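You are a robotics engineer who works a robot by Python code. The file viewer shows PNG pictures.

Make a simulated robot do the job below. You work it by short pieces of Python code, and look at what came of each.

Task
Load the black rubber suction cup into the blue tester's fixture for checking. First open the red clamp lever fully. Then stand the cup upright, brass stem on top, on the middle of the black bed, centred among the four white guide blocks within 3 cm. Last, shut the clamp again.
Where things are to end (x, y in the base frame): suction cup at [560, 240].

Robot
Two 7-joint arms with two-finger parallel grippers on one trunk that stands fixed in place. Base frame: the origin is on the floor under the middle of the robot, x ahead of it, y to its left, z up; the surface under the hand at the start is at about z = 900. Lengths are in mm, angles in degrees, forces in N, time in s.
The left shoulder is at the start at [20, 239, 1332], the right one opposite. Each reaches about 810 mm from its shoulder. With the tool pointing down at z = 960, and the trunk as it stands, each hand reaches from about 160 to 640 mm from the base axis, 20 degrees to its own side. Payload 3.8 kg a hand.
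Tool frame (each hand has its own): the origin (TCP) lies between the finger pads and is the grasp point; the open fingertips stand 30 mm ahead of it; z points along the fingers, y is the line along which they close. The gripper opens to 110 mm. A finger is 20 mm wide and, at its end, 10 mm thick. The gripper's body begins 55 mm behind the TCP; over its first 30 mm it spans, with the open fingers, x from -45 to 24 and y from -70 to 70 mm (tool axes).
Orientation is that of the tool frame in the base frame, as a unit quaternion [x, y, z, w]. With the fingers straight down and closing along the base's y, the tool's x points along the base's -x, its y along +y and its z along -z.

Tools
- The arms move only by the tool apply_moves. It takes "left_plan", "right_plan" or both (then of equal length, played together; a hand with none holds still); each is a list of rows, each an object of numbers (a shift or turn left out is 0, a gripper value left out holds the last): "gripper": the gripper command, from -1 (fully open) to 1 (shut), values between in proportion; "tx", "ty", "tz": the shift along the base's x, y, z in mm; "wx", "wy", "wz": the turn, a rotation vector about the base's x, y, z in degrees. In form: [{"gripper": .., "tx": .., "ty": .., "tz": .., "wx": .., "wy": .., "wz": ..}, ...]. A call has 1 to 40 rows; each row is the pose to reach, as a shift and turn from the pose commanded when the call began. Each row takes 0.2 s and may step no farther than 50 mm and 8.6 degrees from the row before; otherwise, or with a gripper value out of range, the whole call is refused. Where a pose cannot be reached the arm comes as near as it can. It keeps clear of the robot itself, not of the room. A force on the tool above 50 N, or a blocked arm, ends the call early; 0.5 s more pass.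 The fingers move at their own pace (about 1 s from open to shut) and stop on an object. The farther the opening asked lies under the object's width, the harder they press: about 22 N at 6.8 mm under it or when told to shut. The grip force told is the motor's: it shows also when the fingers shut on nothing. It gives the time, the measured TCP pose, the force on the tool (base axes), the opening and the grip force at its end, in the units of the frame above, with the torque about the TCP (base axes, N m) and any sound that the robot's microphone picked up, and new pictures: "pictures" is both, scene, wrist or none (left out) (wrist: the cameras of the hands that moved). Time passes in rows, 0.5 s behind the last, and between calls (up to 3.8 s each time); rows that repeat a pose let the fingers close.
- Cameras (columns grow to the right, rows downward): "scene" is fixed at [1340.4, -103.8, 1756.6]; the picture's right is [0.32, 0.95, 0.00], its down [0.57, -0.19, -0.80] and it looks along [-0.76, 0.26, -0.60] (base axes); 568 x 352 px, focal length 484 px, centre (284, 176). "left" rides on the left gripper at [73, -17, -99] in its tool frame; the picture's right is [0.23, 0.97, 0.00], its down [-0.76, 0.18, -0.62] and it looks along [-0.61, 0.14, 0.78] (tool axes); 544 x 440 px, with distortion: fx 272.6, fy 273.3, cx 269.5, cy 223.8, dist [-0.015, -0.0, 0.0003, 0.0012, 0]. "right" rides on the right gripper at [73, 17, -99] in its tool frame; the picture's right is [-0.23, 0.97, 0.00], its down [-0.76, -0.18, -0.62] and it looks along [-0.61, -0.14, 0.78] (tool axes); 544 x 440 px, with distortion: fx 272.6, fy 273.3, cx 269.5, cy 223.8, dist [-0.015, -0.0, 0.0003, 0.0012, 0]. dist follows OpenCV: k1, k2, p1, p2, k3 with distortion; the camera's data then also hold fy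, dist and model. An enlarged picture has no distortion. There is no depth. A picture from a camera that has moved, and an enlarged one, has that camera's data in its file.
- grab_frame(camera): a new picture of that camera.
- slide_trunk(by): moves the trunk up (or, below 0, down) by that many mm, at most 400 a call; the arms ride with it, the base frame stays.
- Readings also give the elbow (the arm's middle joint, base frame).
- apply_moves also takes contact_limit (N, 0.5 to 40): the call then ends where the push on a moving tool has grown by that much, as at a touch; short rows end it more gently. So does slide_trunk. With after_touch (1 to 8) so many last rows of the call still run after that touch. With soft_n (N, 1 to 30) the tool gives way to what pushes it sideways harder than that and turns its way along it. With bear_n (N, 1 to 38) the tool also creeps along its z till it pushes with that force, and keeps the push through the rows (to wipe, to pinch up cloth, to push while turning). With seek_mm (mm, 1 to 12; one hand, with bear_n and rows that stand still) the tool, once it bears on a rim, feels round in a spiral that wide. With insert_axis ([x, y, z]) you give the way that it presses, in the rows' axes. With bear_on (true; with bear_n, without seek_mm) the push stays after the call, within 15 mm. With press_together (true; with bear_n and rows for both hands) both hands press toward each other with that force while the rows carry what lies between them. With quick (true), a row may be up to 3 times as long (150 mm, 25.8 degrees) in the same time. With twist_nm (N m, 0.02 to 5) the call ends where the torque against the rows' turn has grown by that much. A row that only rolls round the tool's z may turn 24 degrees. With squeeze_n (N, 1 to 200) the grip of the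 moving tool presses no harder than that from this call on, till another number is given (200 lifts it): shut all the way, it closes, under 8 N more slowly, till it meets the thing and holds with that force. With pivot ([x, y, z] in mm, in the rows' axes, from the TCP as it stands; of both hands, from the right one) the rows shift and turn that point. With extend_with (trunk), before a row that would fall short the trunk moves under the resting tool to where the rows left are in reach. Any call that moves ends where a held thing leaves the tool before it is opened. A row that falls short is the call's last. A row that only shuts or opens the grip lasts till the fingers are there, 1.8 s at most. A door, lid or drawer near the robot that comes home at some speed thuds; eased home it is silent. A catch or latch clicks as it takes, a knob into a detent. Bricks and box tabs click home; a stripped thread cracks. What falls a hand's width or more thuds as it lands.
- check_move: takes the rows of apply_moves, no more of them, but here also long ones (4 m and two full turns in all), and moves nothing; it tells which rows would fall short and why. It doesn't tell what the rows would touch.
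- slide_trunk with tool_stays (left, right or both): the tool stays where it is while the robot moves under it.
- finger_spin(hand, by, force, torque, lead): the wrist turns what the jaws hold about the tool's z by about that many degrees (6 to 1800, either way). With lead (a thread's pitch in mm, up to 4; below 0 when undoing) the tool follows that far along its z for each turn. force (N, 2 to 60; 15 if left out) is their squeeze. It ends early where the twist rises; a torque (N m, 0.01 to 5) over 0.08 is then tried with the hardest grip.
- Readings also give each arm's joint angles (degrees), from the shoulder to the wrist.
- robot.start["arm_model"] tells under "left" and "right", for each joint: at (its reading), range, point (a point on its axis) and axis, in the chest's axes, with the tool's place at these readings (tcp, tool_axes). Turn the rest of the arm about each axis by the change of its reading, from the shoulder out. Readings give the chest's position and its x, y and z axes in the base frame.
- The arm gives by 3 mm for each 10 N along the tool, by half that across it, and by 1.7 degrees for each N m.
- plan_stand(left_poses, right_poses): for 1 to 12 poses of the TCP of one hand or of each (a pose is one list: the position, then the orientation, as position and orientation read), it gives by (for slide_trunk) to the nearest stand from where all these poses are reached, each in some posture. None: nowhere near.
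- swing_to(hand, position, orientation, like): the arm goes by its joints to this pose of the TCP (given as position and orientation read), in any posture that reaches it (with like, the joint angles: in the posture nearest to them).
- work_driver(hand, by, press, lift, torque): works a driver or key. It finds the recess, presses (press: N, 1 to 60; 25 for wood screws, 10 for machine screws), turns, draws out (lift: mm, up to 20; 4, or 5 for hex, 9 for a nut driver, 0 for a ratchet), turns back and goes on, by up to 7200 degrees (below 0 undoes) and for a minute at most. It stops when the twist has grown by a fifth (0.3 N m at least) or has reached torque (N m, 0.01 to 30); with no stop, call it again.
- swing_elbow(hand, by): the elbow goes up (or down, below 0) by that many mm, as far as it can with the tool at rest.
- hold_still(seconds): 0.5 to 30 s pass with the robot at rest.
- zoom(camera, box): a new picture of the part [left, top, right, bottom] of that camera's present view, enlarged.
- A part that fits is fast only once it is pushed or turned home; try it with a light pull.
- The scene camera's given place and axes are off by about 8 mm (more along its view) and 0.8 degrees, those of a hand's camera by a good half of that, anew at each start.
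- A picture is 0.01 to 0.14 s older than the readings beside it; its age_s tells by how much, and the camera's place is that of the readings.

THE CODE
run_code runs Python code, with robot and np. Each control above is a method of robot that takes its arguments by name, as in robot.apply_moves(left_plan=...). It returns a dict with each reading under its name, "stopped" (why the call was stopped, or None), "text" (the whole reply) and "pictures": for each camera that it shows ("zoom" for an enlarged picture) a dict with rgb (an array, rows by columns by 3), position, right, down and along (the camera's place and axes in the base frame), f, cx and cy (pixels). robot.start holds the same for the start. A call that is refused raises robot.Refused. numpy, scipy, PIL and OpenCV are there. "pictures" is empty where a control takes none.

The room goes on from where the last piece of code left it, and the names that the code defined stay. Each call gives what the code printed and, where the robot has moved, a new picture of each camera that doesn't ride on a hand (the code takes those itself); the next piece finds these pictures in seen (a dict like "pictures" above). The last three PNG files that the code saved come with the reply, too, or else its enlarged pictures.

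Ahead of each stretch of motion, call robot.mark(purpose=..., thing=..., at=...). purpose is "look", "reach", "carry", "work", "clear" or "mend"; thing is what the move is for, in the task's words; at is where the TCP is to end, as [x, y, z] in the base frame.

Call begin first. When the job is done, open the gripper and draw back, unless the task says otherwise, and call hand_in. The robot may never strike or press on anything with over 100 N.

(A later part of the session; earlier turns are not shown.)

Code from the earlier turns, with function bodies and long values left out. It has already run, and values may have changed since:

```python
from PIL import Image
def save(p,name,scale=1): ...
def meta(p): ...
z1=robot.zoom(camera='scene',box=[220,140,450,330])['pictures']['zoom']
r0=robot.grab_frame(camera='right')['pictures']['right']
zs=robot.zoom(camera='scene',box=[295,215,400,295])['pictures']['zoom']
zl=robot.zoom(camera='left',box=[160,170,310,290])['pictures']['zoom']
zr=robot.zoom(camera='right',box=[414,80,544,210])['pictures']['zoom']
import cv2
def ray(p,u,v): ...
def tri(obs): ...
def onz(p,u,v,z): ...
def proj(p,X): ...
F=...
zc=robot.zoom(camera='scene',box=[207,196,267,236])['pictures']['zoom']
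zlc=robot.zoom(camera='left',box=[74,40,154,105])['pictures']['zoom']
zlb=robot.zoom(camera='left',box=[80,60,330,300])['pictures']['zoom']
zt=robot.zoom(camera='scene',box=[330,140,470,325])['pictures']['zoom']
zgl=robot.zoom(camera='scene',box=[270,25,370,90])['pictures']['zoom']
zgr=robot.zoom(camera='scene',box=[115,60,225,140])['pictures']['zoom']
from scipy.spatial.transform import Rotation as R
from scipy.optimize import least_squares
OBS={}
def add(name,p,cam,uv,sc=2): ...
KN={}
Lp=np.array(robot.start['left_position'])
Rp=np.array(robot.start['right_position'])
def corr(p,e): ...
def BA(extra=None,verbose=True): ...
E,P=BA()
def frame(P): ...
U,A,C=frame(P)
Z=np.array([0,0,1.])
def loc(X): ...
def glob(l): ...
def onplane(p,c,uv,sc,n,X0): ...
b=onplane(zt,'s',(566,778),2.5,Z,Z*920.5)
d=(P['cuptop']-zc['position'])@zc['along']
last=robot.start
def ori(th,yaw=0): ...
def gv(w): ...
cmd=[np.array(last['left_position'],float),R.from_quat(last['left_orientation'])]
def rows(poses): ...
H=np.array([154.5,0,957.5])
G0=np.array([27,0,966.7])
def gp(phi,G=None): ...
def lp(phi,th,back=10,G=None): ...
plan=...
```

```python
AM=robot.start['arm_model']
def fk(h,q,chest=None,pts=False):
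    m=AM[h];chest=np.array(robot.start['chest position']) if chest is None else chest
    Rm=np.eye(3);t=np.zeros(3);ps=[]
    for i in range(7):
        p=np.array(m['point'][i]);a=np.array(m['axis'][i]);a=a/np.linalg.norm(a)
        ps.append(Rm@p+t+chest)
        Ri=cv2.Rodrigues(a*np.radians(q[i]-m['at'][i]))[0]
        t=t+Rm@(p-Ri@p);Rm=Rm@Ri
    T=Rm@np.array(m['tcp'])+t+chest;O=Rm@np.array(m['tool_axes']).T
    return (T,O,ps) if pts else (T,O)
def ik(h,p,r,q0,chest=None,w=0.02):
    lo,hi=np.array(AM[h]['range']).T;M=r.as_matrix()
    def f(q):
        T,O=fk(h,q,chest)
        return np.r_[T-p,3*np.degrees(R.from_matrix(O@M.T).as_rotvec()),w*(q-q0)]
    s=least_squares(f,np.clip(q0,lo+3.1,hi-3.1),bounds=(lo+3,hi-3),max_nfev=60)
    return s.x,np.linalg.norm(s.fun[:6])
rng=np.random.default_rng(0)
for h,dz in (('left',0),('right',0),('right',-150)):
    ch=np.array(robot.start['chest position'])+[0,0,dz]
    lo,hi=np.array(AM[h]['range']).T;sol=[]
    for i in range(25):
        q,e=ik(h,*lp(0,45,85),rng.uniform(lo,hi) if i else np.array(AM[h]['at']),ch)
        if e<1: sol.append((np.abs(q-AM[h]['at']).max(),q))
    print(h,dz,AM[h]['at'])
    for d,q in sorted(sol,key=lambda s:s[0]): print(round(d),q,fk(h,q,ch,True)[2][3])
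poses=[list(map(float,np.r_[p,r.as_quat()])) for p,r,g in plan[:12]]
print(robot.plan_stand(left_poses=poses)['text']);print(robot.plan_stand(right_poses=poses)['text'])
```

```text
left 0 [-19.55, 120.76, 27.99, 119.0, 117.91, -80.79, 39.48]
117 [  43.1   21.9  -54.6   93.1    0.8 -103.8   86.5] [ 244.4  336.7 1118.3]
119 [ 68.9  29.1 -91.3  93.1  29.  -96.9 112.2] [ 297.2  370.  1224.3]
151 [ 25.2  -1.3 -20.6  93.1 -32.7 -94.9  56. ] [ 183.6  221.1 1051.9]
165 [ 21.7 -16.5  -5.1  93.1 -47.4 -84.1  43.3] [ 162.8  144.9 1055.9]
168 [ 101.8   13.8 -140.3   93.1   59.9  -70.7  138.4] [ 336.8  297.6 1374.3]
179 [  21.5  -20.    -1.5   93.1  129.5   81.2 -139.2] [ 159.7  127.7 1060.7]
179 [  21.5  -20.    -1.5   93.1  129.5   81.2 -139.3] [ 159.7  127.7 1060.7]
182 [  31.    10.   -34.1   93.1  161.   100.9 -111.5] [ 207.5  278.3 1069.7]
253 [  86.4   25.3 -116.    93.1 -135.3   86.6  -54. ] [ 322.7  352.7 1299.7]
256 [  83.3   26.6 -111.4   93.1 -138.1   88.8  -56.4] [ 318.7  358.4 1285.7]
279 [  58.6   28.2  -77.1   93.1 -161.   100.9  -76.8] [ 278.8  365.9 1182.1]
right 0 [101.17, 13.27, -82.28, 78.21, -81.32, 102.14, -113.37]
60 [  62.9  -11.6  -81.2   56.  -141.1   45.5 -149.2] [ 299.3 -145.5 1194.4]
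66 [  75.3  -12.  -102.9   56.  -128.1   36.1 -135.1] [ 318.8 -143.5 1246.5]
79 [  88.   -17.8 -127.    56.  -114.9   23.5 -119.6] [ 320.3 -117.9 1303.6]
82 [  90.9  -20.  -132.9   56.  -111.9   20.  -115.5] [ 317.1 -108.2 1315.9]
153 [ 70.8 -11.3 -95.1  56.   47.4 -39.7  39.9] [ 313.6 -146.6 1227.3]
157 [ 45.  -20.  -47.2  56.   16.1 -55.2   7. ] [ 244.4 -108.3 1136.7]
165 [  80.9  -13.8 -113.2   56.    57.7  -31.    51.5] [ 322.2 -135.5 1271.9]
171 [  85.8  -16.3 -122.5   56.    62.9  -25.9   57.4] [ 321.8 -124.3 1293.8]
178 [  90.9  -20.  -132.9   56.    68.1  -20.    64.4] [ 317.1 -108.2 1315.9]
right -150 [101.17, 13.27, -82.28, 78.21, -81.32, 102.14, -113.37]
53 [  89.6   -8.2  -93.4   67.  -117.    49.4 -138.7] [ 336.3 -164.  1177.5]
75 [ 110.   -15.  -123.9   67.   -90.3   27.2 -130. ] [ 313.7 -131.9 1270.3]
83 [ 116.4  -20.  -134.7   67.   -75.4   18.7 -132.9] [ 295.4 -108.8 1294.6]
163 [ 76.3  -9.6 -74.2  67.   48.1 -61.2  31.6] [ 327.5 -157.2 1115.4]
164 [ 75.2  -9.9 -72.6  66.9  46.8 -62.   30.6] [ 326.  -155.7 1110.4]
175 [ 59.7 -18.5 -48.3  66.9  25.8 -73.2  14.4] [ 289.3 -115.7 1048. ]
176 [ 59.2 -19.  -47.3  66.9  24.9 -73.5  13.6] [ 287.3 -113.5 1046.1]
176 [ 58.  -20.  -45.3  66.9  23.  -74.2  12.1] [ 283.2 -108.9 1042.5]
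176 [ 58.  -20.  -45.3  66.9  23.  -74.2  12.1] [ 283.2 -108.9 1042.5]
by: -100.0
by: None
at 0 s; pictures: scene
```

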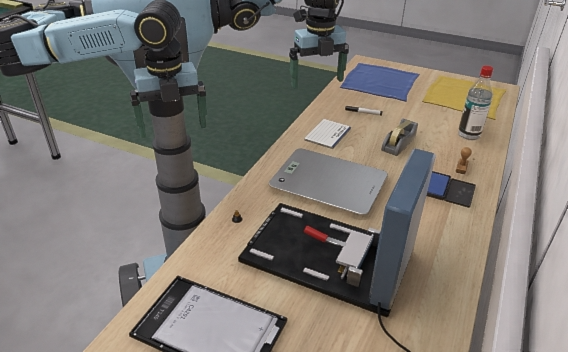

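```python
for ps in poses: print(np.round(ps[:3]),robot.plan_stand(left_poses=[ps])['text'])
q0=np.array(AM['left']['at'])
for th,back in ((45,85),(38,85)):
  for seed in ([69,29,-91,93,29,-97,112],[55,28,-70,93,15,-100,100]):
    q1,e=ik('left',*lp(0,th,back),np.array(seed,float));print(th,q1,e)
    for s in np.linspace(0,1,9):
        T,O,ps=fk('left',q0+(q1-q0)*s,pts=True);print('  ',T,loc(T),np.round(O[:,2],2).tolist(),'wrist',ps[5],'elb',ps[3])
q=np.array([69,29,-91,93,29,-97,112.])
for p,r,g in plan:
    q,e=ik('left',p,r,q);T,O,ps=fk('left',q,pts=True);print(p,q,round(e,1),ps[3],ps[5])
```

```text
[ 536.  210. 1027.] by: 0.0
[574. 248. 974.] by: -100.0
[ 582.  256. 1017.] by: -100.0
[ 600.  274. 1054.] by: -100.0
[ 625.  299. 1080.] by: -100.0
[ 656.  330. 1093.] by: -100.0
[ 679.  353. 1092.] by: -100.0
[ 643.  317. 1151.] by: 0.0
[ 403.  108. 1010.] by: 0.0
[403. 108. 947.] by: 0.0
[ 480.  170. 1010.] by: 0.0
[560. 236. 967.] by: -100.0
45 [ 68.8  29.1 -91.2  93.1  28.9 -97.  112.1] 5.5074839583511514e-05
   [ 350.5  341.  1265.6] [ -72.4  223.6 1265.6] [0.0, 0.0, -1.0] wrist [ 350.4  341.  1455.6] elb [ 105.1  508.7 1489.5]
   [ 351.7  425.1 1234.6] [ -12.2  282.3 1234.6] [0.06, 0.01, -1.0] wrist [ 340.9  422.8 1424.3] elb [  66.5  540.8 1439. ]
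   [ 346.7  475.8 1178.2] [  20.1  321.7 1178.2] [0.06, 0.01, -1.0] wrist [ 335.6  473.6 1367.9] elb [  48.9  558.3 1376. ]
   [ 350.3  486.5 1109. ] [  30.2  326.8 1109. ] [0.03, 0.01, -1.0] wrist [ 344.7  484.5 1298.9] elb [  55.6  560.  1310.4]
   [ 368.7  460.6 1044.2] [  24.9  295.5 1044.2] [-0.0, 0.03, -1.0] wrist [ 369.2  454.  1234.1] elb [  85.3  546.1 1252.4]
   [400.9 409.1 998.1] [ 11.4 236.2 998.1] [-0.0, 0.11, -0.99] wrist [ 401.4  388.4 1187. ] elb [ 132.9  517.7 1211. ]
   [442.7 344.7 978.5] [ -4.6 161.1 978.5] [0.07, 0.24, -0.97] wrist [ 429.3  299.9 1162.7] elb [ 190.2  477.  1191.8]
   [489.5 277.2 988.1] [-19.2  80.3 988.1] [0.24, 0.39, -0.89] wrist [ 443.3  203.9 1157.2] elb [ 247.8  426.8 1196.8]
   [ 536.3  210.5 1026.8] [ -33.1   -0.  1026.8] [0.5, 0.5, -0.71] wrist [ 441.2  115.6 1161.1] elb [ 297.   370.  1223.8]
45 [  54.6   27.2  -71.5   93.1   14.8 -102.1   99.3] 0.00035889259581587643
   [ 350.5  341.  1265.6] [ -72.4  223.6 1265.6] [0.0, 0.0, -1.0] wrist [ 350.4  341.  1455.6] elb [ 105.1  508.7 1489.5]
   [ 356.1  426.1 1236.9] [  -8.4  280.  1236.9] [0.07, 0.04, -1.0] wrist [ 342.4  419.1 1426.2] elb [  69.5  540.9 1437.5]
   [ 353.6  483.1 1184.5] [  30.2  322.  1184.5] [0.09, 0.07, -0.99] wrist [ 337.4  470.3 1373.3] elb [  51.6  558.3 1374.1]
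   [ 356.6  504.1 1118.4] [  47.1  334.8 1118.4] [0.07, 0.09, -0.99] wrist [ 344.2  486.1 1307.1] elb [  54.3  559.9 1307.1]
   [ 373.   489.2 1053.5] [  48.2  312.7 1053.5] [0.04, 0.13, -0.99] wrist [ 365.   463.8 1241.6] elb [  77.4  545.6 1245.1]
   [ 404.2  444.6 1004.3] [  38.7  259.  1004.3] [0.05, 0.2, -0.98] wrist [ 395.2  406.1 1190.1] elb [ 117.3  516.5 1195.7]
   [446.8 378.7 980.8] [ 22.4 182.4 980.8] [0.12, 0.3, -0.95] wrist [ 424.6  321.  1160.4] elb [ 167.9  474.3 1164.7]
   [493.9 299.2 988.1] [ -0.5  92.7 988.1] [0.27, 0.42, -0.87] wrist [ 442.5  219.9 1152.9] elb [ 221.7  421.6 1154.9]
   [ 536.3  210.5 1026.8] [ -33.1    0.  1026.8] [0.5, 0.5, -0.71] wrist [ 441.2  115.6 1161.1] elb [ 270.9  361.4 1165.7]
38 [ 69.5  30.9 -87.5  91.9  35.9 -94.2 107.7] 0.0017224956917274168
   [ 350.5  341.  1265.6] [ -72.4  223.6 1265.6] [0.0, 0.0, -1.0] wrist [ 350.4  341.  1455.6] elb [ 105.1  508.7 1489.5]
   [ 353.2  421.9 1238.5] [ -13.4  279.  1238.5] [0.06, -0.0, -1.0] wrist [ 340.9  422.1 1428.2] elb [  66.5  540.3 1440.5]
   [ 350.6  471.7 1186.6] [  20.   316.1 1186.6] [0.08, -0.01, -1.0] wrist [ 335.8  474.2 1376. ] elb [  48.6  557.9 1379. ]
   [ 356.3  483.3 1121.2] [  32.2  320.2 1121.2] [0.06, -0.03, -1.0] wrist [ 345.1  488.4 1310.8] elb [  54.8  560.3 1314.8]
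   [ 376.3  459.2 1058.9] [  29.4  289.1 1058.9] [0.03, -0.02, -1.0] wrist [ 370.5  462.8 1248.8] elb [  83.9  547.8 1258. ]
   [ 409.3  409.2 1013.5] [  17.4  230.4 1013.5] [0.02, 0.04, -1.0] wrist [ 405.   402.3 1203.3] elb [ 130.9  521.2 1217.3]
   [450.6 345.8 992.8] [  1.8 156.4 992.8] [0.07, 0.15, -0.99] wrist [ 436.9  317.8 1180.2] elb [ 187.9  482.4 1198.6]
   [496.  279.6 999.4] [-12.8  77.4 999.4] [0.21, 0.3, -0.93] wrist [ 456.   223.3 1176.4] elb [ 245.6  434.1 1203.7]
   [ 541.8  216.  1033.7] [ -25.3    0.  1033.7] [0.44, 0.43, -0.79] wrist [ 459.   133.3 1183.4] elb [ 295.1  379.  1230.7]
38 [  55.4   28.1  -67.3   91.9   22.1 -100.8   95.8] 0.001510686918366848
   [ 350.5  341.  1265.6] [ -72.4  223.6 1265.6] [0.0, 0.0, -1.0] wrist [ 350.4  341.  1455.6] elb [ 105.1  508.7 1489.5]
   [ 357.1  423.  1240.7] [  -9.9  277.  1240.7] [0.08, 0.02, -1.0] wrist [ 342.3  418.6 1430.1] elb [  69.4  540.6 1438.5]
   [ 356.5  478.5 1192.4] [  28.9  316.8 1192.4] [0.1, 0.04, -0.99] wrist [ 337.5  470.8 1381.3] elb [  51.4  558.  1376. ]
   [ 361.4  499.6 1129.8] [  47.3  328.2 1129.8] [0.09, 0.05, -0.99] wrist [ 344.7  489.5 1318.8] elb [  54.2  560.1 1310. ]
   [ 379.3  485.9 1067.3] [  50.3  305.9 1067.3] [0.07, 0.08, -0.99] wrist [ 366.6  471.2 1256.3] elb [  77.3  546.7 1248.9]
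   [ 411.1  442.7 1018.8] [  42.3  252.8 1018.8] [0.06, 0.13, -0.99] wrist [ 399.   418.1 1206.8] elb [ 117.4  518.7 1200.3]
   [453.3 378.4 994.3] [ 26.7 177.5 994.3] [0.11, 0.22, -0.97] wrist [ 432.2  337.  1178.5] elb [ 168.4  477.7 1170. ]
   [499.5 301.1 999. ] [  4.8  90.2 999. ] [0.23, 0.33, -0.91] wrist [ 454.9  238.1 1172.7] elb [ 222.7  426.1 1160.8]
   [ 541.8  216.  1033.7] [ -25.3    0.  1033.7] [0.44, 0.43, -0.79] wrist [ 459.   133.4 1183.4] elb [ 272.4  366.8 1172.3]
[ 536.3  210.5 1026.8] [ 68.8  29.1 -91.2  93.1  28.9 -97.  112.1] 0.0 [ 297.   370.  1223.8] [ 441.2  115.6 1161.1]
[573.9 248.  973.8] [ 65.7  28.1 -92.8  79.   26.4 -83.9 109. ] 0.0 [ 292.5  364.8 1207.6] [ 478.8  153.  1108.1]
[ 581.7  255.8 1017.1] [ 69.6  30.9 -90.2  82.3  31.5 -86.1 104.6] 0.0 [ 295.   378.8 1230. ] [ 490.4  164.7 1156.5]
[ 599.6  273.6 1054.1] [ 73.3  32.6 -87.5  80.6  36.5 -85.7  98.4] 0.0 [ 297.   387.6 1250.1] [ 512.1  186.3 1198.5]
[ 625.2  299.2 1080.4] [ 76.2  32.8 -85.3  74.   41.  -83.   90.7] 0.0 [ 300.4  388.9 1265.3] [ 541.8  216.  1229.4]
[ 655.7  329.6 1092.7] [ 78.   30.8 -83.4  62.1  45.  -78.2  81.3] 0.0 [ 307.6  378.6 1274.2] [ 576.4  250.5 1246.2]
[ 679.5  353.3 1092. ] [ 78.7  27.  -82.1  48.8  47.8 -73.1  72.7] 0.0 [ 317.   358.8 1276.9] [ 603.4  277.4 1248.6]
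[ 643.1  317.1 1150.5] [ 82.7  32.8 -81.5  68.7  48.1 -86.1  80.9] 0.0 [ 306.5  388.6 1299.5] [ 566.   240.1 1306.2]
[ 403.  108. 1010.] [ 63.3  31.4 -80.4 105.1  66.9 -91.2 116.5] 0.0 [ 282.9  381.8 1205.4] [ 403.  108. 1200.]
[403. 108. 947.] [ 58.3  29.9 -83.9  99.   61.4 -84.5 114. ] 0.0 [ 273.2  374.  1179.7] [ 403.  108. 1137.]
[ 480.  170. 1010.] [ 66.   33.8 -78.2  89.5  70.2 -87.8  99. ] 0.0 [ 283.1  394.1 1221.4] [ 480.  170. 1200.]
[560. 236. 967.] [ 66.2  28.  -77.8  60.2  71.5 -80.2  76.5] 0.0 [ 296.7  364.6 1216.9] [ 560.  236. 1157.]
[ 643.1  317.1 1150.5] [ 83.6  32.9 -83.1  68.7  49.2 -85.5  81.5] 0.0 [ 306.7  389.1 1303.1] [ 566.   240.1 1306.2]
at 0 s; pictures: scene
```

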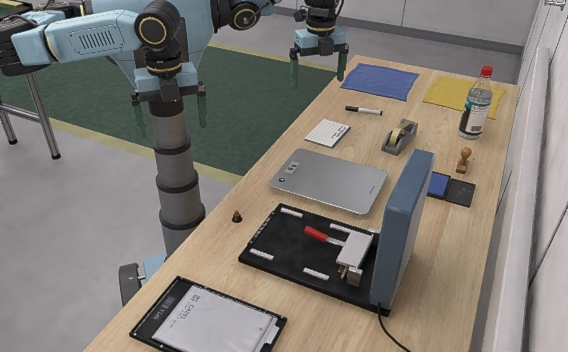

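```python
pre=glob([-42,35,1058]);rpre=ori(40)
q1,e=ik('left',pre,rpre,np.array([66,32,-82,93,32,-96,104.]));print(q1,e)
mn=min(fk('left',q0+(q1-q0)*s)[0][2] for s in np.linspace(0,1,30));print('lowest',mn)
assert mn>1012
robot.mark(purpose='reach',thing='red clamp lever',at=[float(v) for v in lp(0,42)[0]])
last=robot.swing_to(hand='left',position=pre.tolist(),orientation=rpre.as_quat().tolist(),like=q1.tolist())
print(last['text'])
cmd=[pre.copy(),rpre]
l1=robot.grab_frame(camera='left')['pictures']['left'];save(l1,'l1.png',2)
```

```text
[  65.8   36.1  -81.9  104.    31.9 -102.6  107.9] 0.0020126533500549586
lowest 1020.8551019724009
time_s: 3.6
left_position: [505.6, 228.8, 1057.9]
left_orientation: [-0.362, 0.868, 0.132, 0.313]
left_contact_force: [0.2, 0.2, 0.9]
left_torque: [-0.02, 0.01, -0.05]
left_finger_gap: 109.7
left_finger_force: 0.3
left_joint angles: [63.4, 35.5, -78.3, 103.6, 30.1, -104.0, 105.8]
left_elbow: [273.1, 401.1, 1208.5]
right_position: [476.5, -29.7, 1274.7]
right_orientation: [0.0, 1.0, 0.0, 0.0]
right_contact_force: [0.3, -0.5, 0.0]
right_torque: [-0.01, -0.01, 0.01]
right_finger_gap: 110.2
right_finger_force: 0.0
right_joint angles: [101.2, 13.2, -82.3, 78.1, -81.3, 102.2, -113.4]
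right_elbow: [336.0, -281.7, 1396.6]
trunk travel left (down, up): [-428.0, 142.0]
chest position: [-0.3, 0.6, 1332.0]
chest axes: [[1.0, -0.0001, -0.0001], [0.0001, 1.0, 0.0], [0.0001, 0.0, 1.0]]
at 4 s; pictures: scene, l1.png
```

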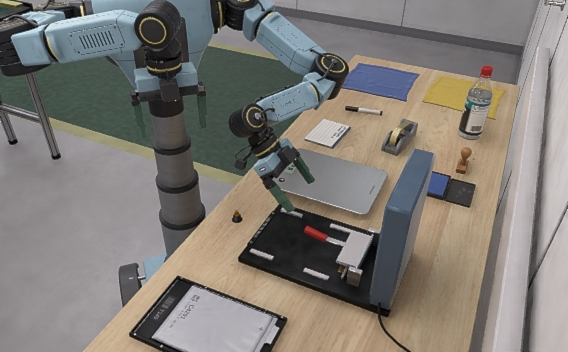

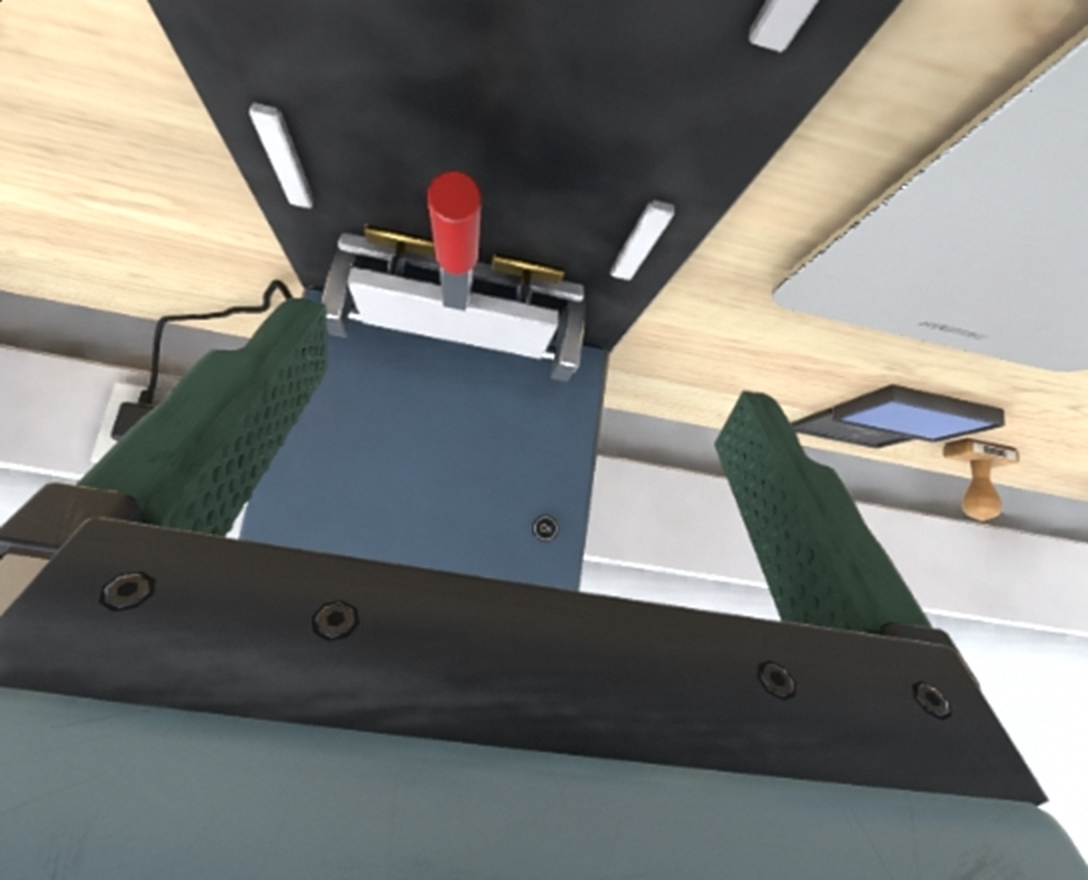

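```python
zl1=robot.zoom(camera='left',box=[115,30,350,220])['pictures']['zoom'];save(zl1,'zl1.png',2)
for k in P:
    uv=2*proj(corr(zl1,E['l']),P[k])
    if 0<uv[0]<1088 and 0<uv[1]<884: print(k,uv)
zg1=robot.zoom(camera='scene',box=[235,140,355,250])['pictures']['zoom'];save(zg1,'zg1.png',2.5)
```

```text
tip [537.3 325.3]
hbase [539.3 466.2]
pf- [285.5 516.2]
pf+ [766.2 615.4]
pr- [316.9 615.5]
pr+ [724.1 696.8]
barroot- [506.5 579.2]
barroot+ [553.3 588.7]
post-fo [219.6 599.7]
post-ro [243.  643.5]
post-ri [281.8 651.2]
g-r_end [175.2 344.2]
g-r_beg [ 90.1 130.9]
g+r_beg [1008.4  358.9]
stop- [267.7 432.7]
g+r_end [907.8 510.1]
at 4 s; pictures: zl1.png, zg1.png
```

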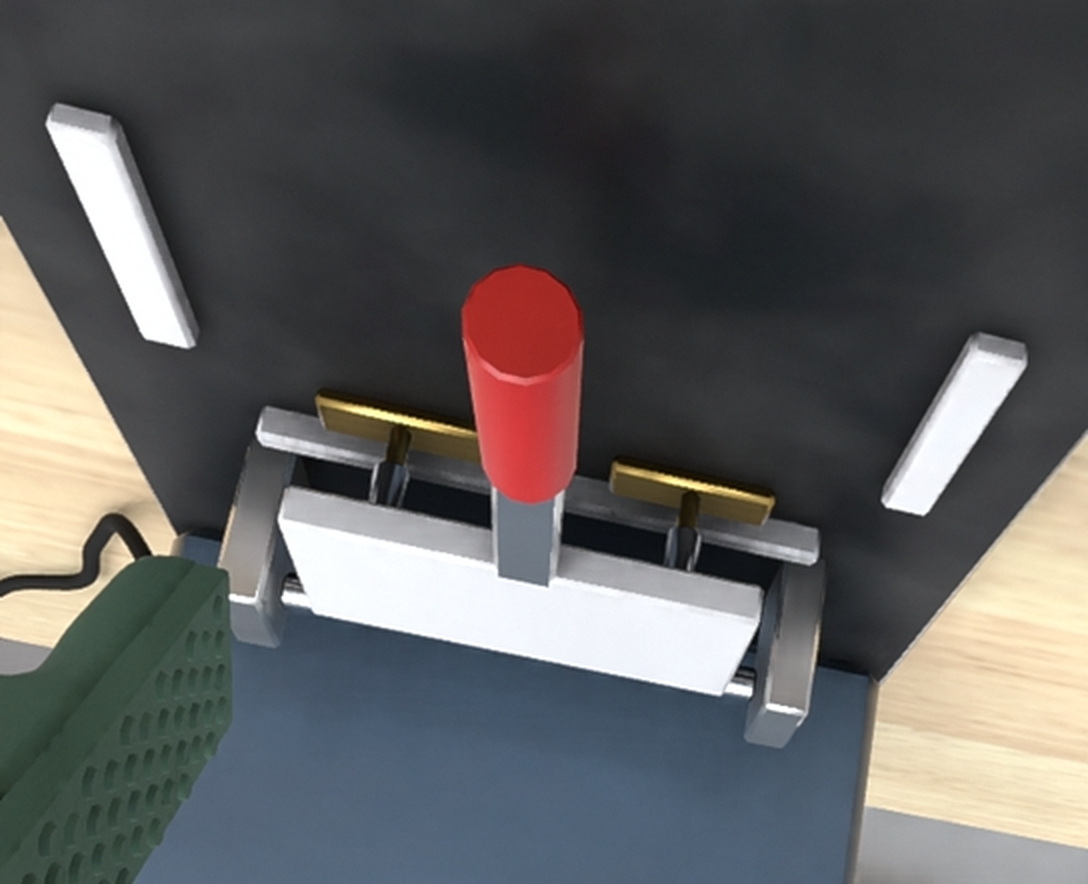

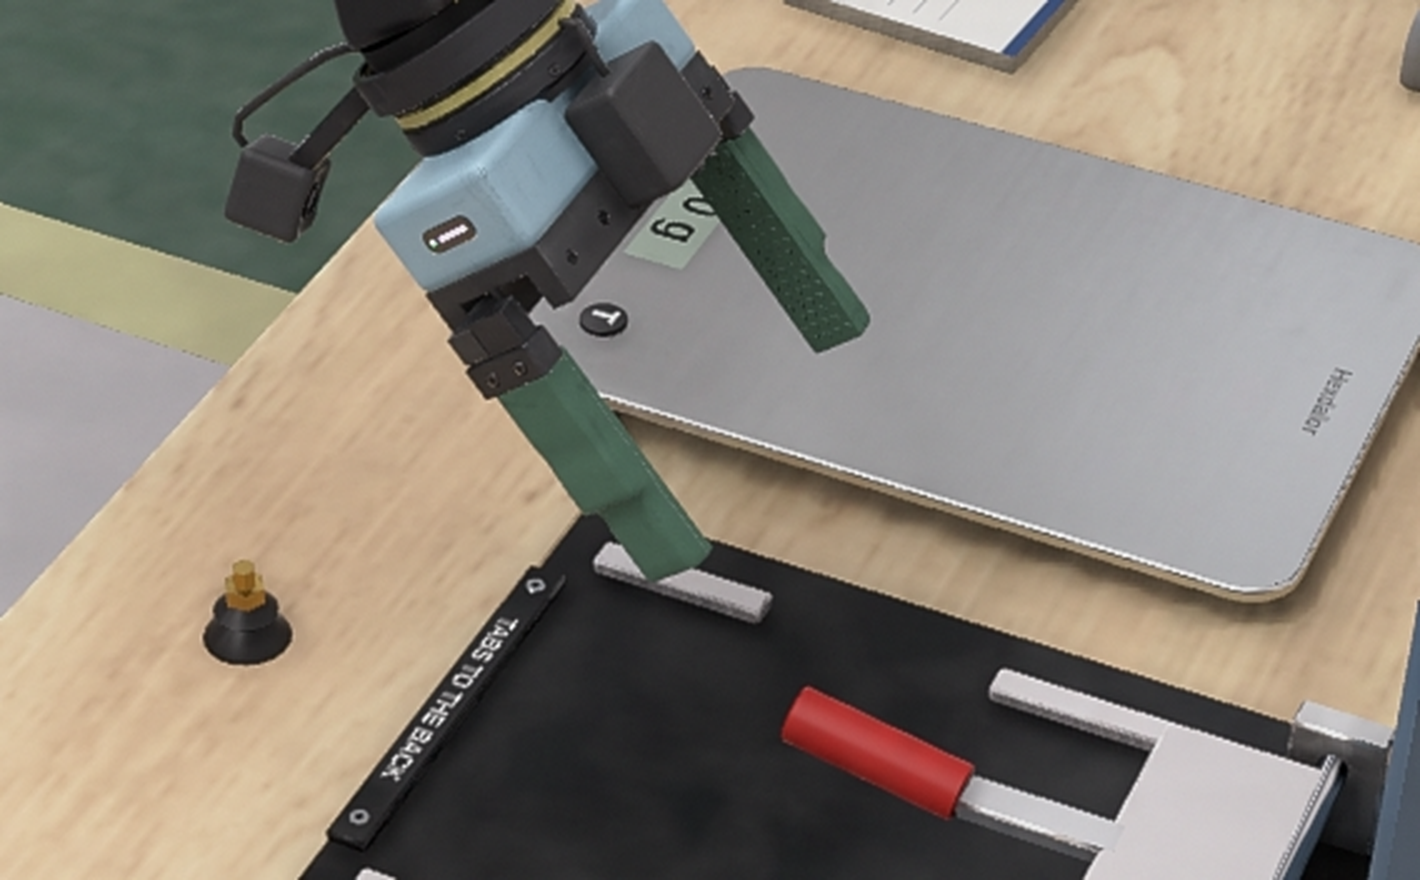

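```python
for k,uv in {'tip':(522,324),'pf-':(280,518),'pf+':(758,620),'pr-':(313,614),'pr+':(722,695),'barroot-':(499,576),'barroot+':(549,586),'post-ro':(238,640),'post-ri':(277,647),'g-r_end':(167,344),'g-r_beg':(79,127),'g+r_beg':(1003,355),'g+r_end':(905,511)}.items(): add(k,zl1,'l',uv)
add('axle+',zl1,'l',(753,685));add('axle+',zs,'s',(790,185))
add('axle-',zl1,'l',(287,592));add('axle-',zl,'l',(392,653))
def toolpt(res,v): return np.array(res['left_position'])+R.from_quat(res['left_orientation']).apply(v)
for nm,v,uv in (('F1',[0,-64,30],(678,574)),('F2',[0,55,30],(838,345))):
    KN[nm]=toolpt(last,v);print(2.5*proj(corr(zg1,E['s']),KN[nm]),uv);add(nm,zg1,'s',uv,2.5)
E,P=BA();U,A,C=frame(P);print(C,np.degrees(np.arctan2(U[1],U[0])))
for k in P: print(k,P[k],loc(P[k]))
plan=[(*lp(0,42,60),None),(*lp(0,45),None)]+[(*lp(p,45-p/7),None) for p in (20,40,60,80,95)]+[(*lp(90,35,80),None),(np.array([403,108,1010.]),ori(0),None),(np.array([403,108,947.]),ori(0),None),(np.array([480,170,1010.]),ori(0),None),(np.array([560,236,967.]),ori(0),None),(*lp(90,35,80),None)]
print(robot.check_move(left_plan=rows(plan))['text'])
```

```text
[676.  578.2] (678, 574)
[836.5 349.9] (838, 345)
cost 30.378264962577575 198
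s [2.3, 1.01, -10.15, 0.11, 0.86, -0.22]
l [0.03, -1.53, -0.31, -0.08, -0.87, 0.04]
r [-0.19, 1.33, 0.34, 0.09, 0.22, -0.23]
[560.8 233.1   0. ] 44.99426361354309
L- [ 358.2  281.8 1236.1] [-108.8  177.7 1236.1]
L+ [ 358.2  401.8 1236.1] [ -24.   262.6 1236.1]
R- [ 485.4  -89.7 1244.7] [-281.5 -174.9 1244.7]
R+ [ 485.4   30.3 1244.7] [-196.7  -90.1 1244.7]
F1 [ 564.6  197.5 1034.7] [ -22.5  -27.8 1034.7]
F2 [ 479.9  281.1 1035. ] [ -23.2   91.2 1035. ]
tip [564.8 236.8 970.1] [  5.5  -0.2 970.1]
hbase [602.7 275.5 961.4] [ 59.6   0.3 961.4]
pf- [673.8 269.  961.2] [105.3 -54.5 961.2]
pf+ [596.9 345.8 960.9] [105.2  54.2 960.9]
pr- [706.9 303.  963.4] [152.8 -53.9 963.4]
pr+ [630.8 379.1 962.9] [152.7  53.7 962.9]
barroot- [641.3 305.8 963.1] [108.3  -5.5 963.1]
barroot+ [633.7 313.6 962.9] [108.5   5.4 962.9]
post-fo [713. 280. 969.] [140.8 -74.4 969. ]
post-ro [733.2 300.  968.6] [169.2 -74.6 968.6]
post-ri [726.  307.2 968.6] [169.2 -64.4 968.6]
g-r_end [690.2 243.8 929.8] [ 99.1 -83.9 929.8]
g-r_beg [648.8 202.4 928.7] [ 40.6 -83.9 928.7]
g+r_beg [529.9 321.1 928.9] [ 40.3  84.1 928.9]
stop- [698.3 273.6 930.8] [125.9 -68.5 930.8]
cuptop [404.6 107.2 932. ] [-199.5   21.4  932. ]
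cupbase [404.3 107.2 901.9] [-199.6   21.6  901.9]
g+f_beg [431.9 222.7 929.5] [-98.5  83.7 929.5]
g+f_end [473.2 262.9 929.4] [-40.9  83.  929.4]
g-f_end [590.4 145.1 929.7] [-41.3 -83.1 929.7]
g-f_beg [550.2 104.  929.5] [-98.8 -83.8 929.5]
bed+f [396.5 229.4 920.3] [-118.8  113.6  920.3]
bed-f [557.2  69.8 921.2] [-118.  -112.9  921.2]
g+r_end [571.8 362.6 929.4] [ 99.4  83.8 929.4]
axle+ [626.2 385.8 957.5] [154.2  61.8 957.5]
axle- [712.9 297.5 959.4] [153.1 -62.  959.4]
every row is in reach
at 4 s; pictures: scene
```

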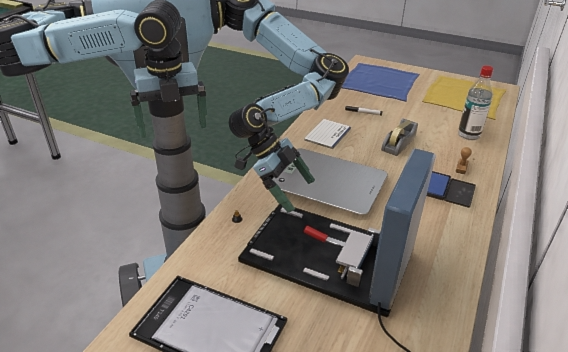

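```python
from scipy.spatial.transform import Slerp
from math import comb
H=np.array([154.5,0,958.]);G0=np.array([26,0,966.8])
def ease(n,k=0.6):
    s=np.arange(1,n+1)/n;return (1-k)*s+k*(3*s*s-2*s**3)
def curve(ctrl,r1,n,g=None,p0=None,r0_=None,rot_end=0.85,rot_beg=0.0):
    pts=[cmd[0] if p0 is None else p0]+list(ctrl);m=len(pts)-1
    ts=np.linspace(0,1,200);B=np.array([sum(comb(m,i)*(1-t)**(m-i)*t**i*np.array(pts[i],float) for i in range(m+1)) for t in ts])
    L=np.r_[0,np.cumsum(np.linalg.norm(np.diff(B,axis=0),axis=1))];L/=L[-1]
    sl=Slerp([0,1],R.concatenate([cmd[1] if r0_ is None else r0_,r1]))
    return [(np.array([np.interp(s,L,B[:,j]) for j in range(3)]),sl(float(np.clip((s-rot_beg)/(rot_end-rot_beg),0,1))),g) for s in ease(n)]
def brief(r):
    print('t',r['time_s'],'stopped',r['stopped'],'pos',r['left_position'],'loc',loc(r['left_position']),'F',r['left_contact_force'],'T',r['left_torque'],'gap',r['left_finger_gap'],r['left_finger_force'],r['left_joint angles'])
    for ln in r['text'].split('\n'):
        if not ln.startswith(('left_','right_','time_s','trunk','chest')): print('  >',ln)
def go(poses,**kw):
    global last,cmd
    last=robot.apply_moves(left_plan=rows(poses),**kw)
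    cmd=[np.array(poses[-1][0]),poses[-1][1]] if not last['stopped'] else [np.array(last['left_position'],float),R.from_quat(last['left_orientation'])]
    brief(last);return last
pg,rg=lp(0,45)
robot.mark(purpose='reach',thing='red clamp lever',at=pg.tolist())
go(curve([lp(0,45,60)[0],pg],rg,7,gv(40)))
print(pg)
if not last['stopped'] and np.linalg.norm(np.array(last['left_position'])-pg)<3:
    go([(pg,rg,1)],squeeze_n=18,pictures='wrist')
    save(last['pictures']['left'],'l2.png',2)
save(robot.zoom(camera='scene',box=[260,170,410,300])['pictures']['zoom'],'s2.png',2)
```

```text
t 5.4 stopped None pos [572.3, 246.9, 975.7] loc [ 17.9   1.6 975.7] F [-0.5, 0.2, -0.2] T [0.0, 0.01, 0.01] gap 40.2 0.1 [60.1, 27.8, -83.5, 79.0, 20.7, -86.5, 104.0]
  > left joints allow a turn about the tool's z of: [300.0, -120.0]
[574.2 246.5 973.9]
t 6.6 stopped None pos [572.5, 247.5, 975.1] loc [ 18.5   1.9 975.1] F [-2.1, 0.9, 0.5] T [-0.02, -0.02, -0.1] gap 18.2 18.0 [60.1, 27.9, -83.5, 79.1, 20.7, -86.5, 104.0]
  > left joints allow a turn about the tool's z of: [300.0, -120.0]
at 7 s; pictures: scene, l2.png, s2.png
```

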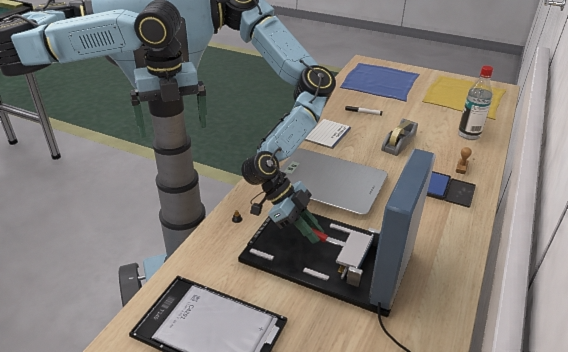

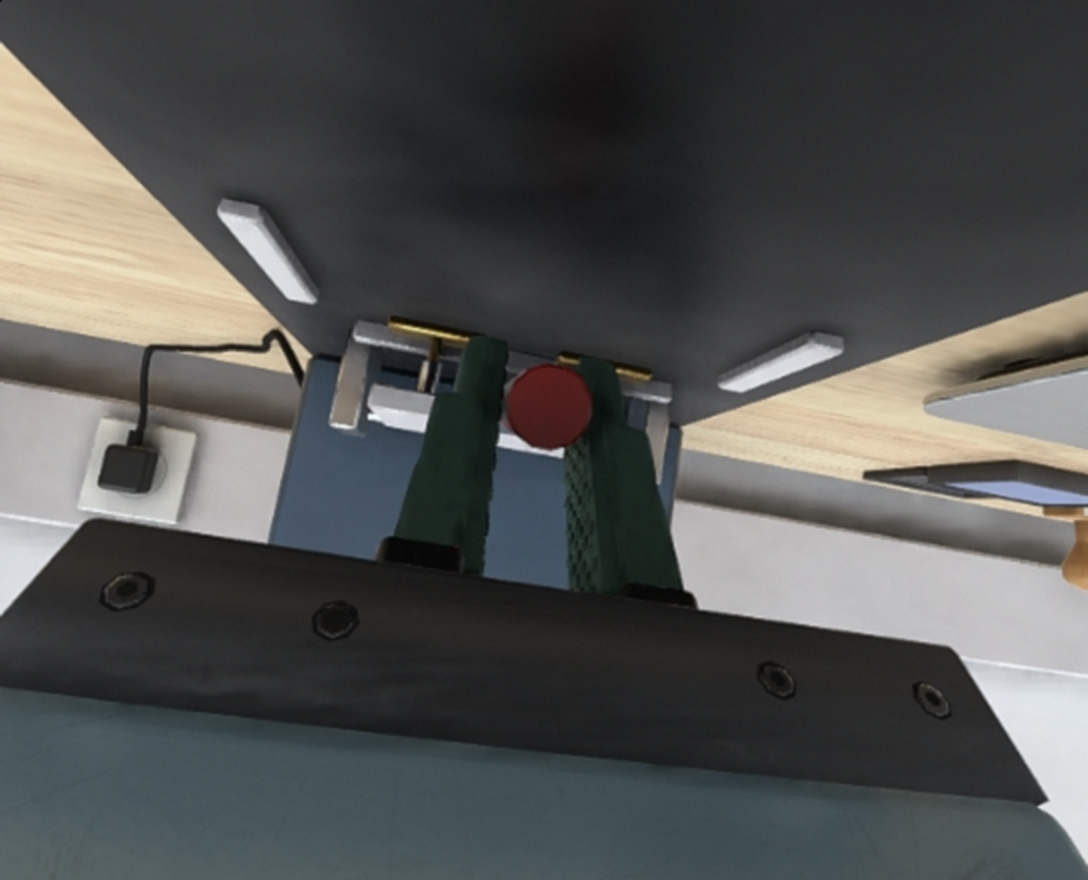

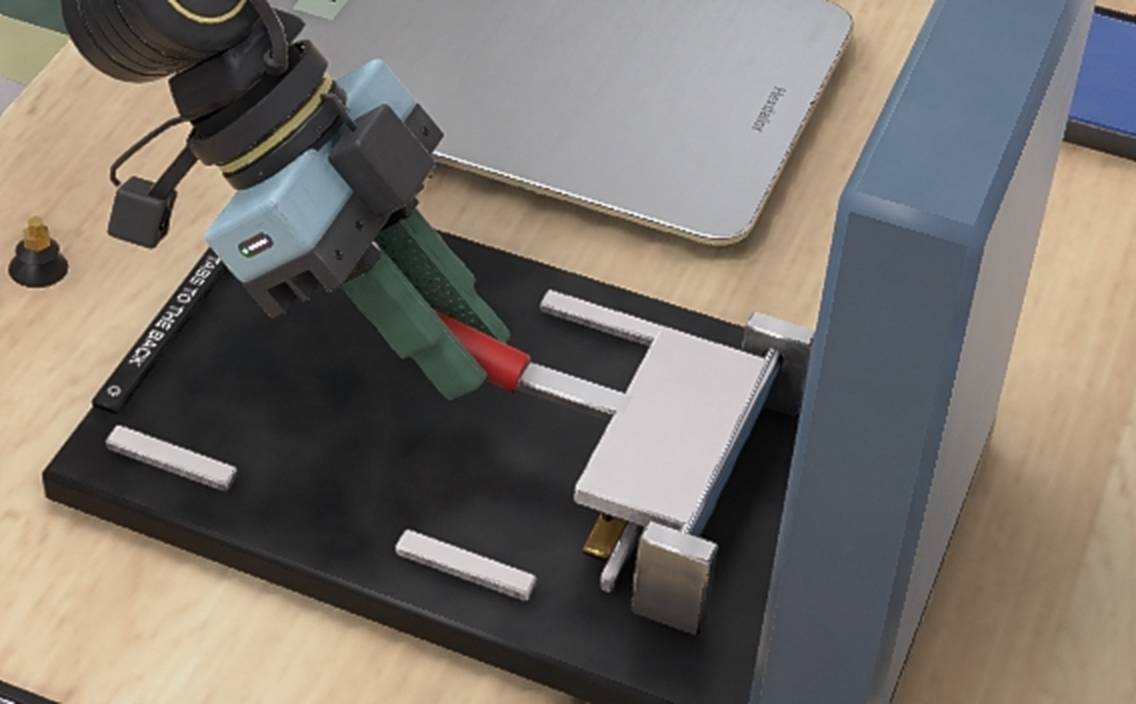

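```python
cmd[0]=np.array([572.3,246.9,975.6])
G0=loc(cmd[0]+10*rg.as_matrix()[:,2]);print(G0)
thf=lambda p:45-p/7
robot.mark(purpose='work',thing='red clamp lever',at=lp(85,thf(85))[0].tolist())
go([(*lp(p,thf(p)),None) for p in 52*ease(12,0.7)],pictures='wrist')
print(cmd[0])
save(last['pictures']['left'],'l3.png',2)
save(robot.zoom(camera='scene',box=[260,130,440,300])['pictures']['zoom'],'s3.png',2)
```

```text
[ 25.    1.6 968.5]
t 9.5 stopped None pos [614.5, 288.8, 1075.6] loc [  77.4    1.4 1075.6] F [-8.9, 1.8, 2.2] T [-0.16, 0.23, -0.05] gap 18.2 18.0 [70.0, 31.9, -75.6, 75.7, 35.6, -87.4, 87.8]
  > left joints allow a turn about the tool's z of: [280.0, -140.0]
[ 614.1  288.7 1074.5]
at 9 s; pictures: scene, l3.png, s3.png
```

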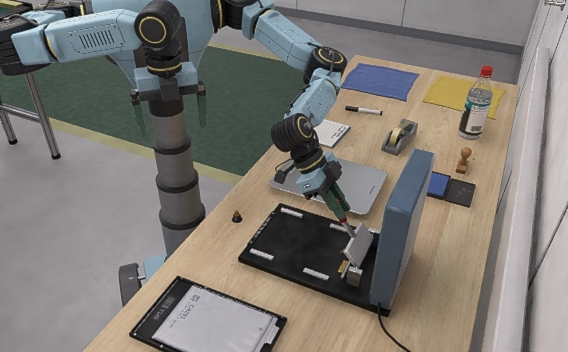

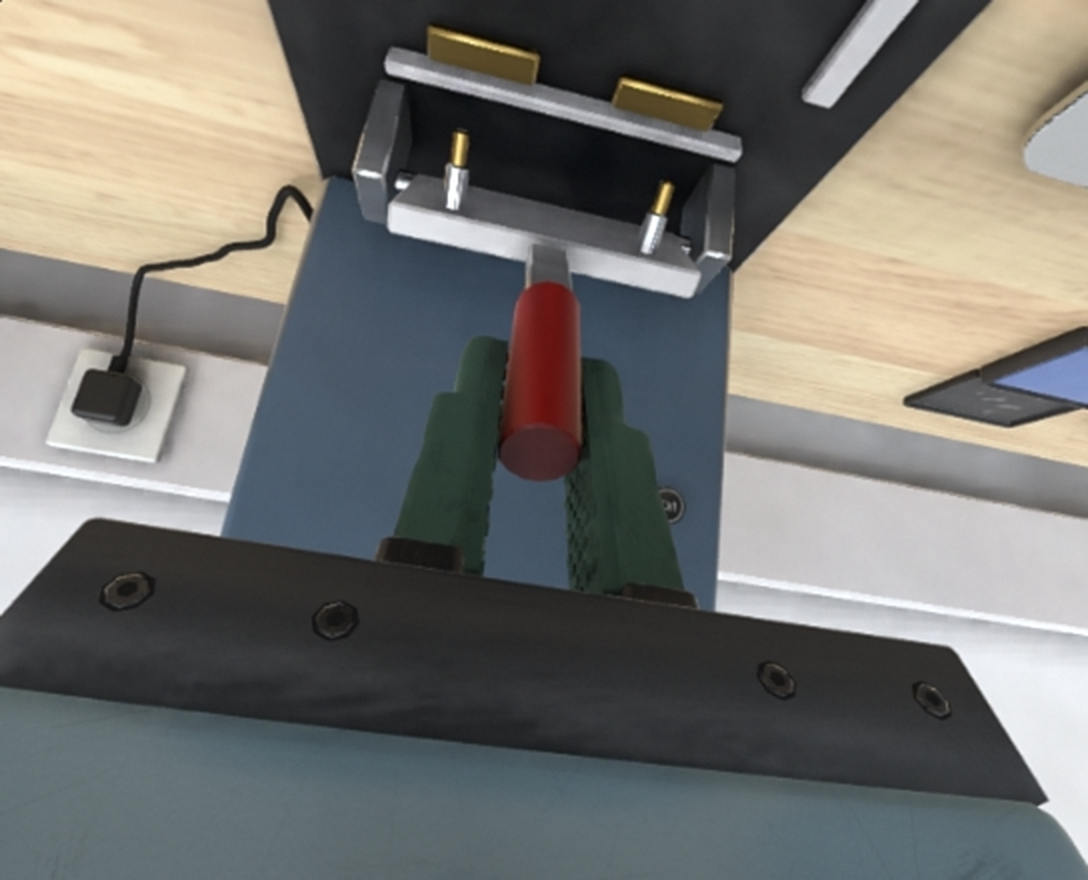

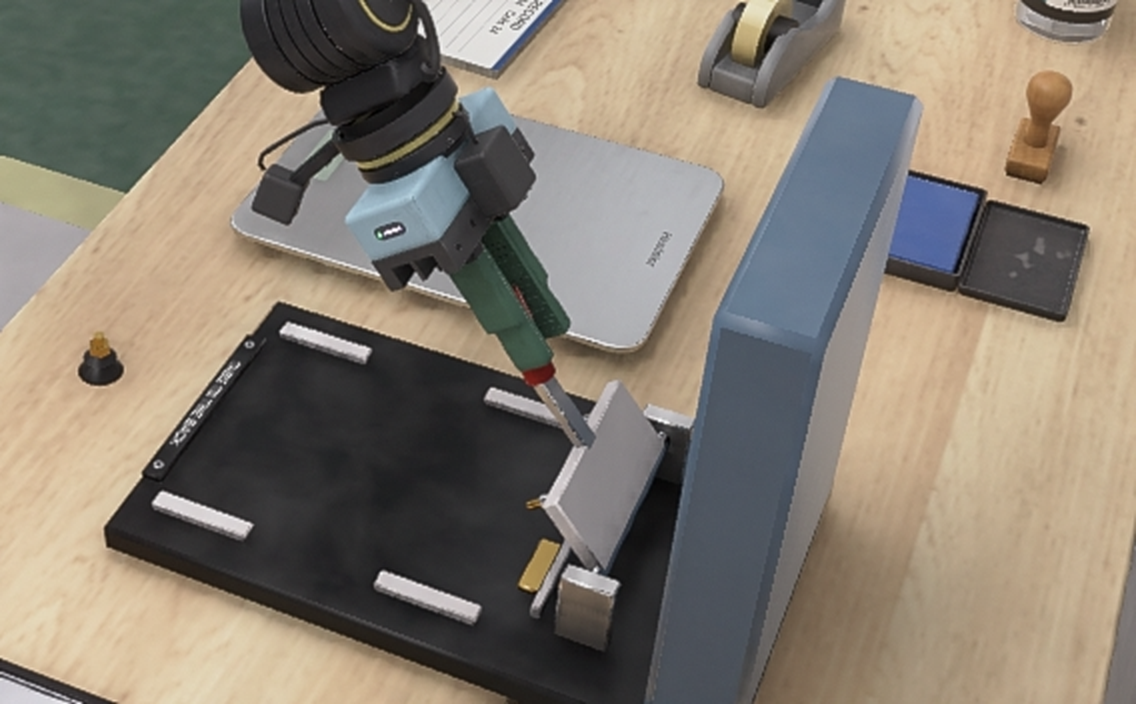

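```python
G1=G0+[0,1.0,0]
go([(*lp(p,thf(p),G=G0+(G1-G0)*min(1,(p-52)/10)),None) for p in np.arange(54,95,2.)],contact_limit=9,pictures='wrist')
def ang(r):
    g=loc(toolpt(r,[0,0,10]))-H;return np.degrees(np.arctan2(g[2],-g[0])-np.arctan2(G0[2]-H[2],H[0]-G0[0])),np.hypot(g[0],g[2])
def floc(r): f=np.array(r['left_contact_force']);return np.array([f@U,f@A,f[2]])
print(ang(last),floc(last))
save(last['pictures']['left'],'l4.png',2)
s4=robot.zoom(camera='scene',box=[260,130,440,300])['pictures']['zoom'];save(s4,'s4.png',2)
```

```text
t 14.4 stopped stopped in row 21 (left hand): the force on the tool changed by as much as was asked; the commanded pose now lies on the row's line, as far along as the tool got pos [675.9, 349.6, 1098.9] loc [ 163.8    1.  1098.9] F [-5.7, -1.1, -0.5] T [0.01, -0.02, -0.05] gap 18.2 17.6 [75.7, 25.7, -70.7, 47.6, 42.7, -77.5, 67.6]
  > left joints allow a turn about the tool's z of: [240.0, -110.0]
  > stopped in row 21 (left hand): the force on the tool changed by as much as was asked; the commanded pose now lies on the row's line, as far along as the tool got
(np.float64(91.62127940677154), np.float64(133.1920232669683)) [-4.8  3.3 -0.5]
at 14 s; pictures: scene, l4.png, s4.png
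```

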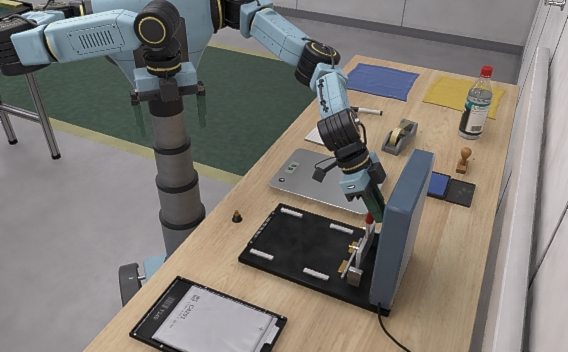

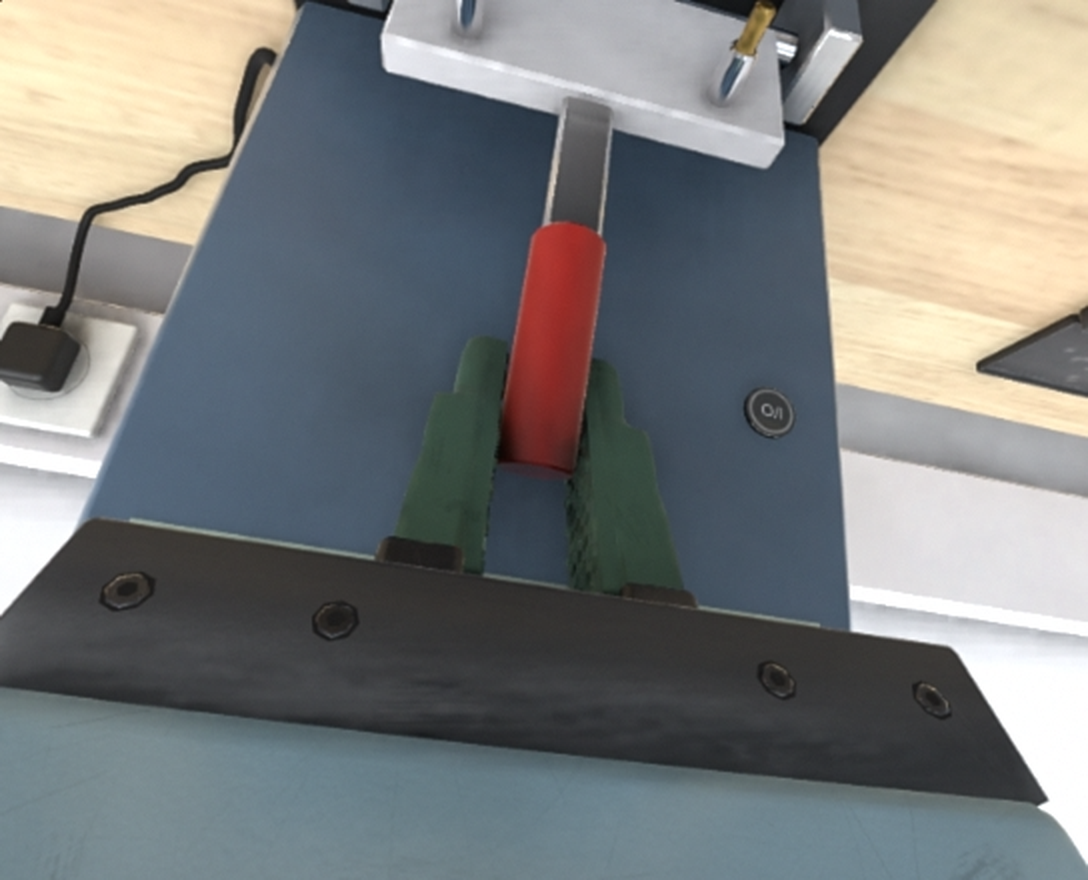

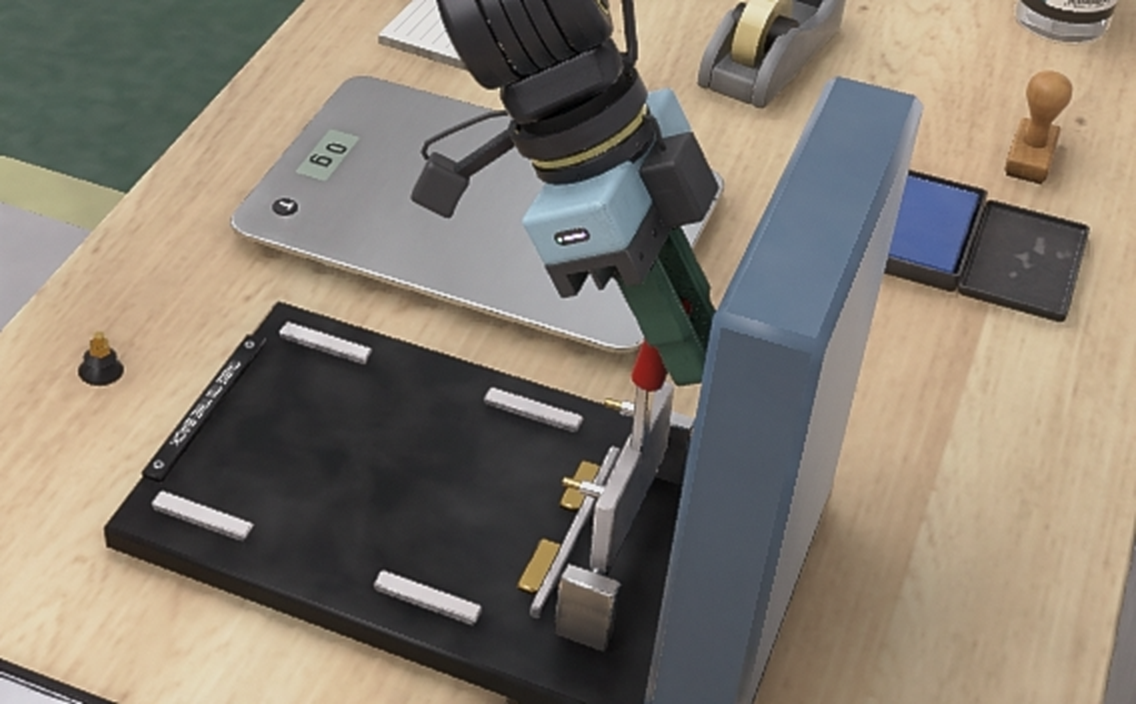

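```python
l4=last['pictures']['left']
def overlay(p,c,phis,name,sc=2):
    q=corr(p,E[c]);im=cv2.resize(p['rgb'],None,fx=sc,fy=sc,interpolation=cv2.INTER_CUBIC)
    for phi,col in zip(phis,((255,255,0),(0,255,0),(0,255,255),(255,0,255))):
        for k in ('pf-','pf+','tip','hbase'):
            uv=(proj(q,gp(phi,loc(P[k])))+.5)*sc-.5;cv2.circle(im,tuple(int(round(v)) for v in uv),2,col,-1)
    Image.fromarray(im).save(name)
def redfit(p,c,rng_=np.arange(-5,105,.5)):
    q=corr(p,E[c]);im=p['rgb'].astype(int);m=(im[...,0]>1.7*im[...,1])&(im[...,0]>1.7*im[...,2])&(im[...,0]>50)
    t,b=loc(P['tip']),loc(P['hbase']);ax=(t-b)/np.linalg.norm(t-b);n=np.cross(ax,[0,1,0]);out=[]
    for phi in rng_:
        pts=np.array([proj(q,gp(phi,e+9.3*(np.cos(a)*n+np.sin(a)*np.array([0,1,0])))) for e in (t,b) for a in np.linspace(0,6.28,16)])
        k=np.zeros(m.shape,np.uint8);cv2.fillConvexPoly(k,cv2.convexHull((np.clip(pts,-3000,3000)*16).astype(np.int32)),1,shift=4)
        out.append(((k>0)&m).sum()/max(1,((k>0)|m).sum()))
    i=int(np.argmax(out));return float(rng_[i]),round(float(out[i]),2)
s4z=robot.zoom(camera='scene',box=[310,185,410,295])['pictures']['zoom']
overlay(s4z,'s',(85,90,95),'o1.png',3);overlay(l4,'l',(85,90,95),'o2.png')
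print(redfit(l4,'l'),redfit(s4z,'s'))
r4=robot.grab_frame(camera='right')['pictures']['right'];save(r4,'r4.png',1.5)
```

```text
(88.5, 0.8) (87.5, 0.32)
at 14 s; pictures: o1.png, o2.png, r4.png
```

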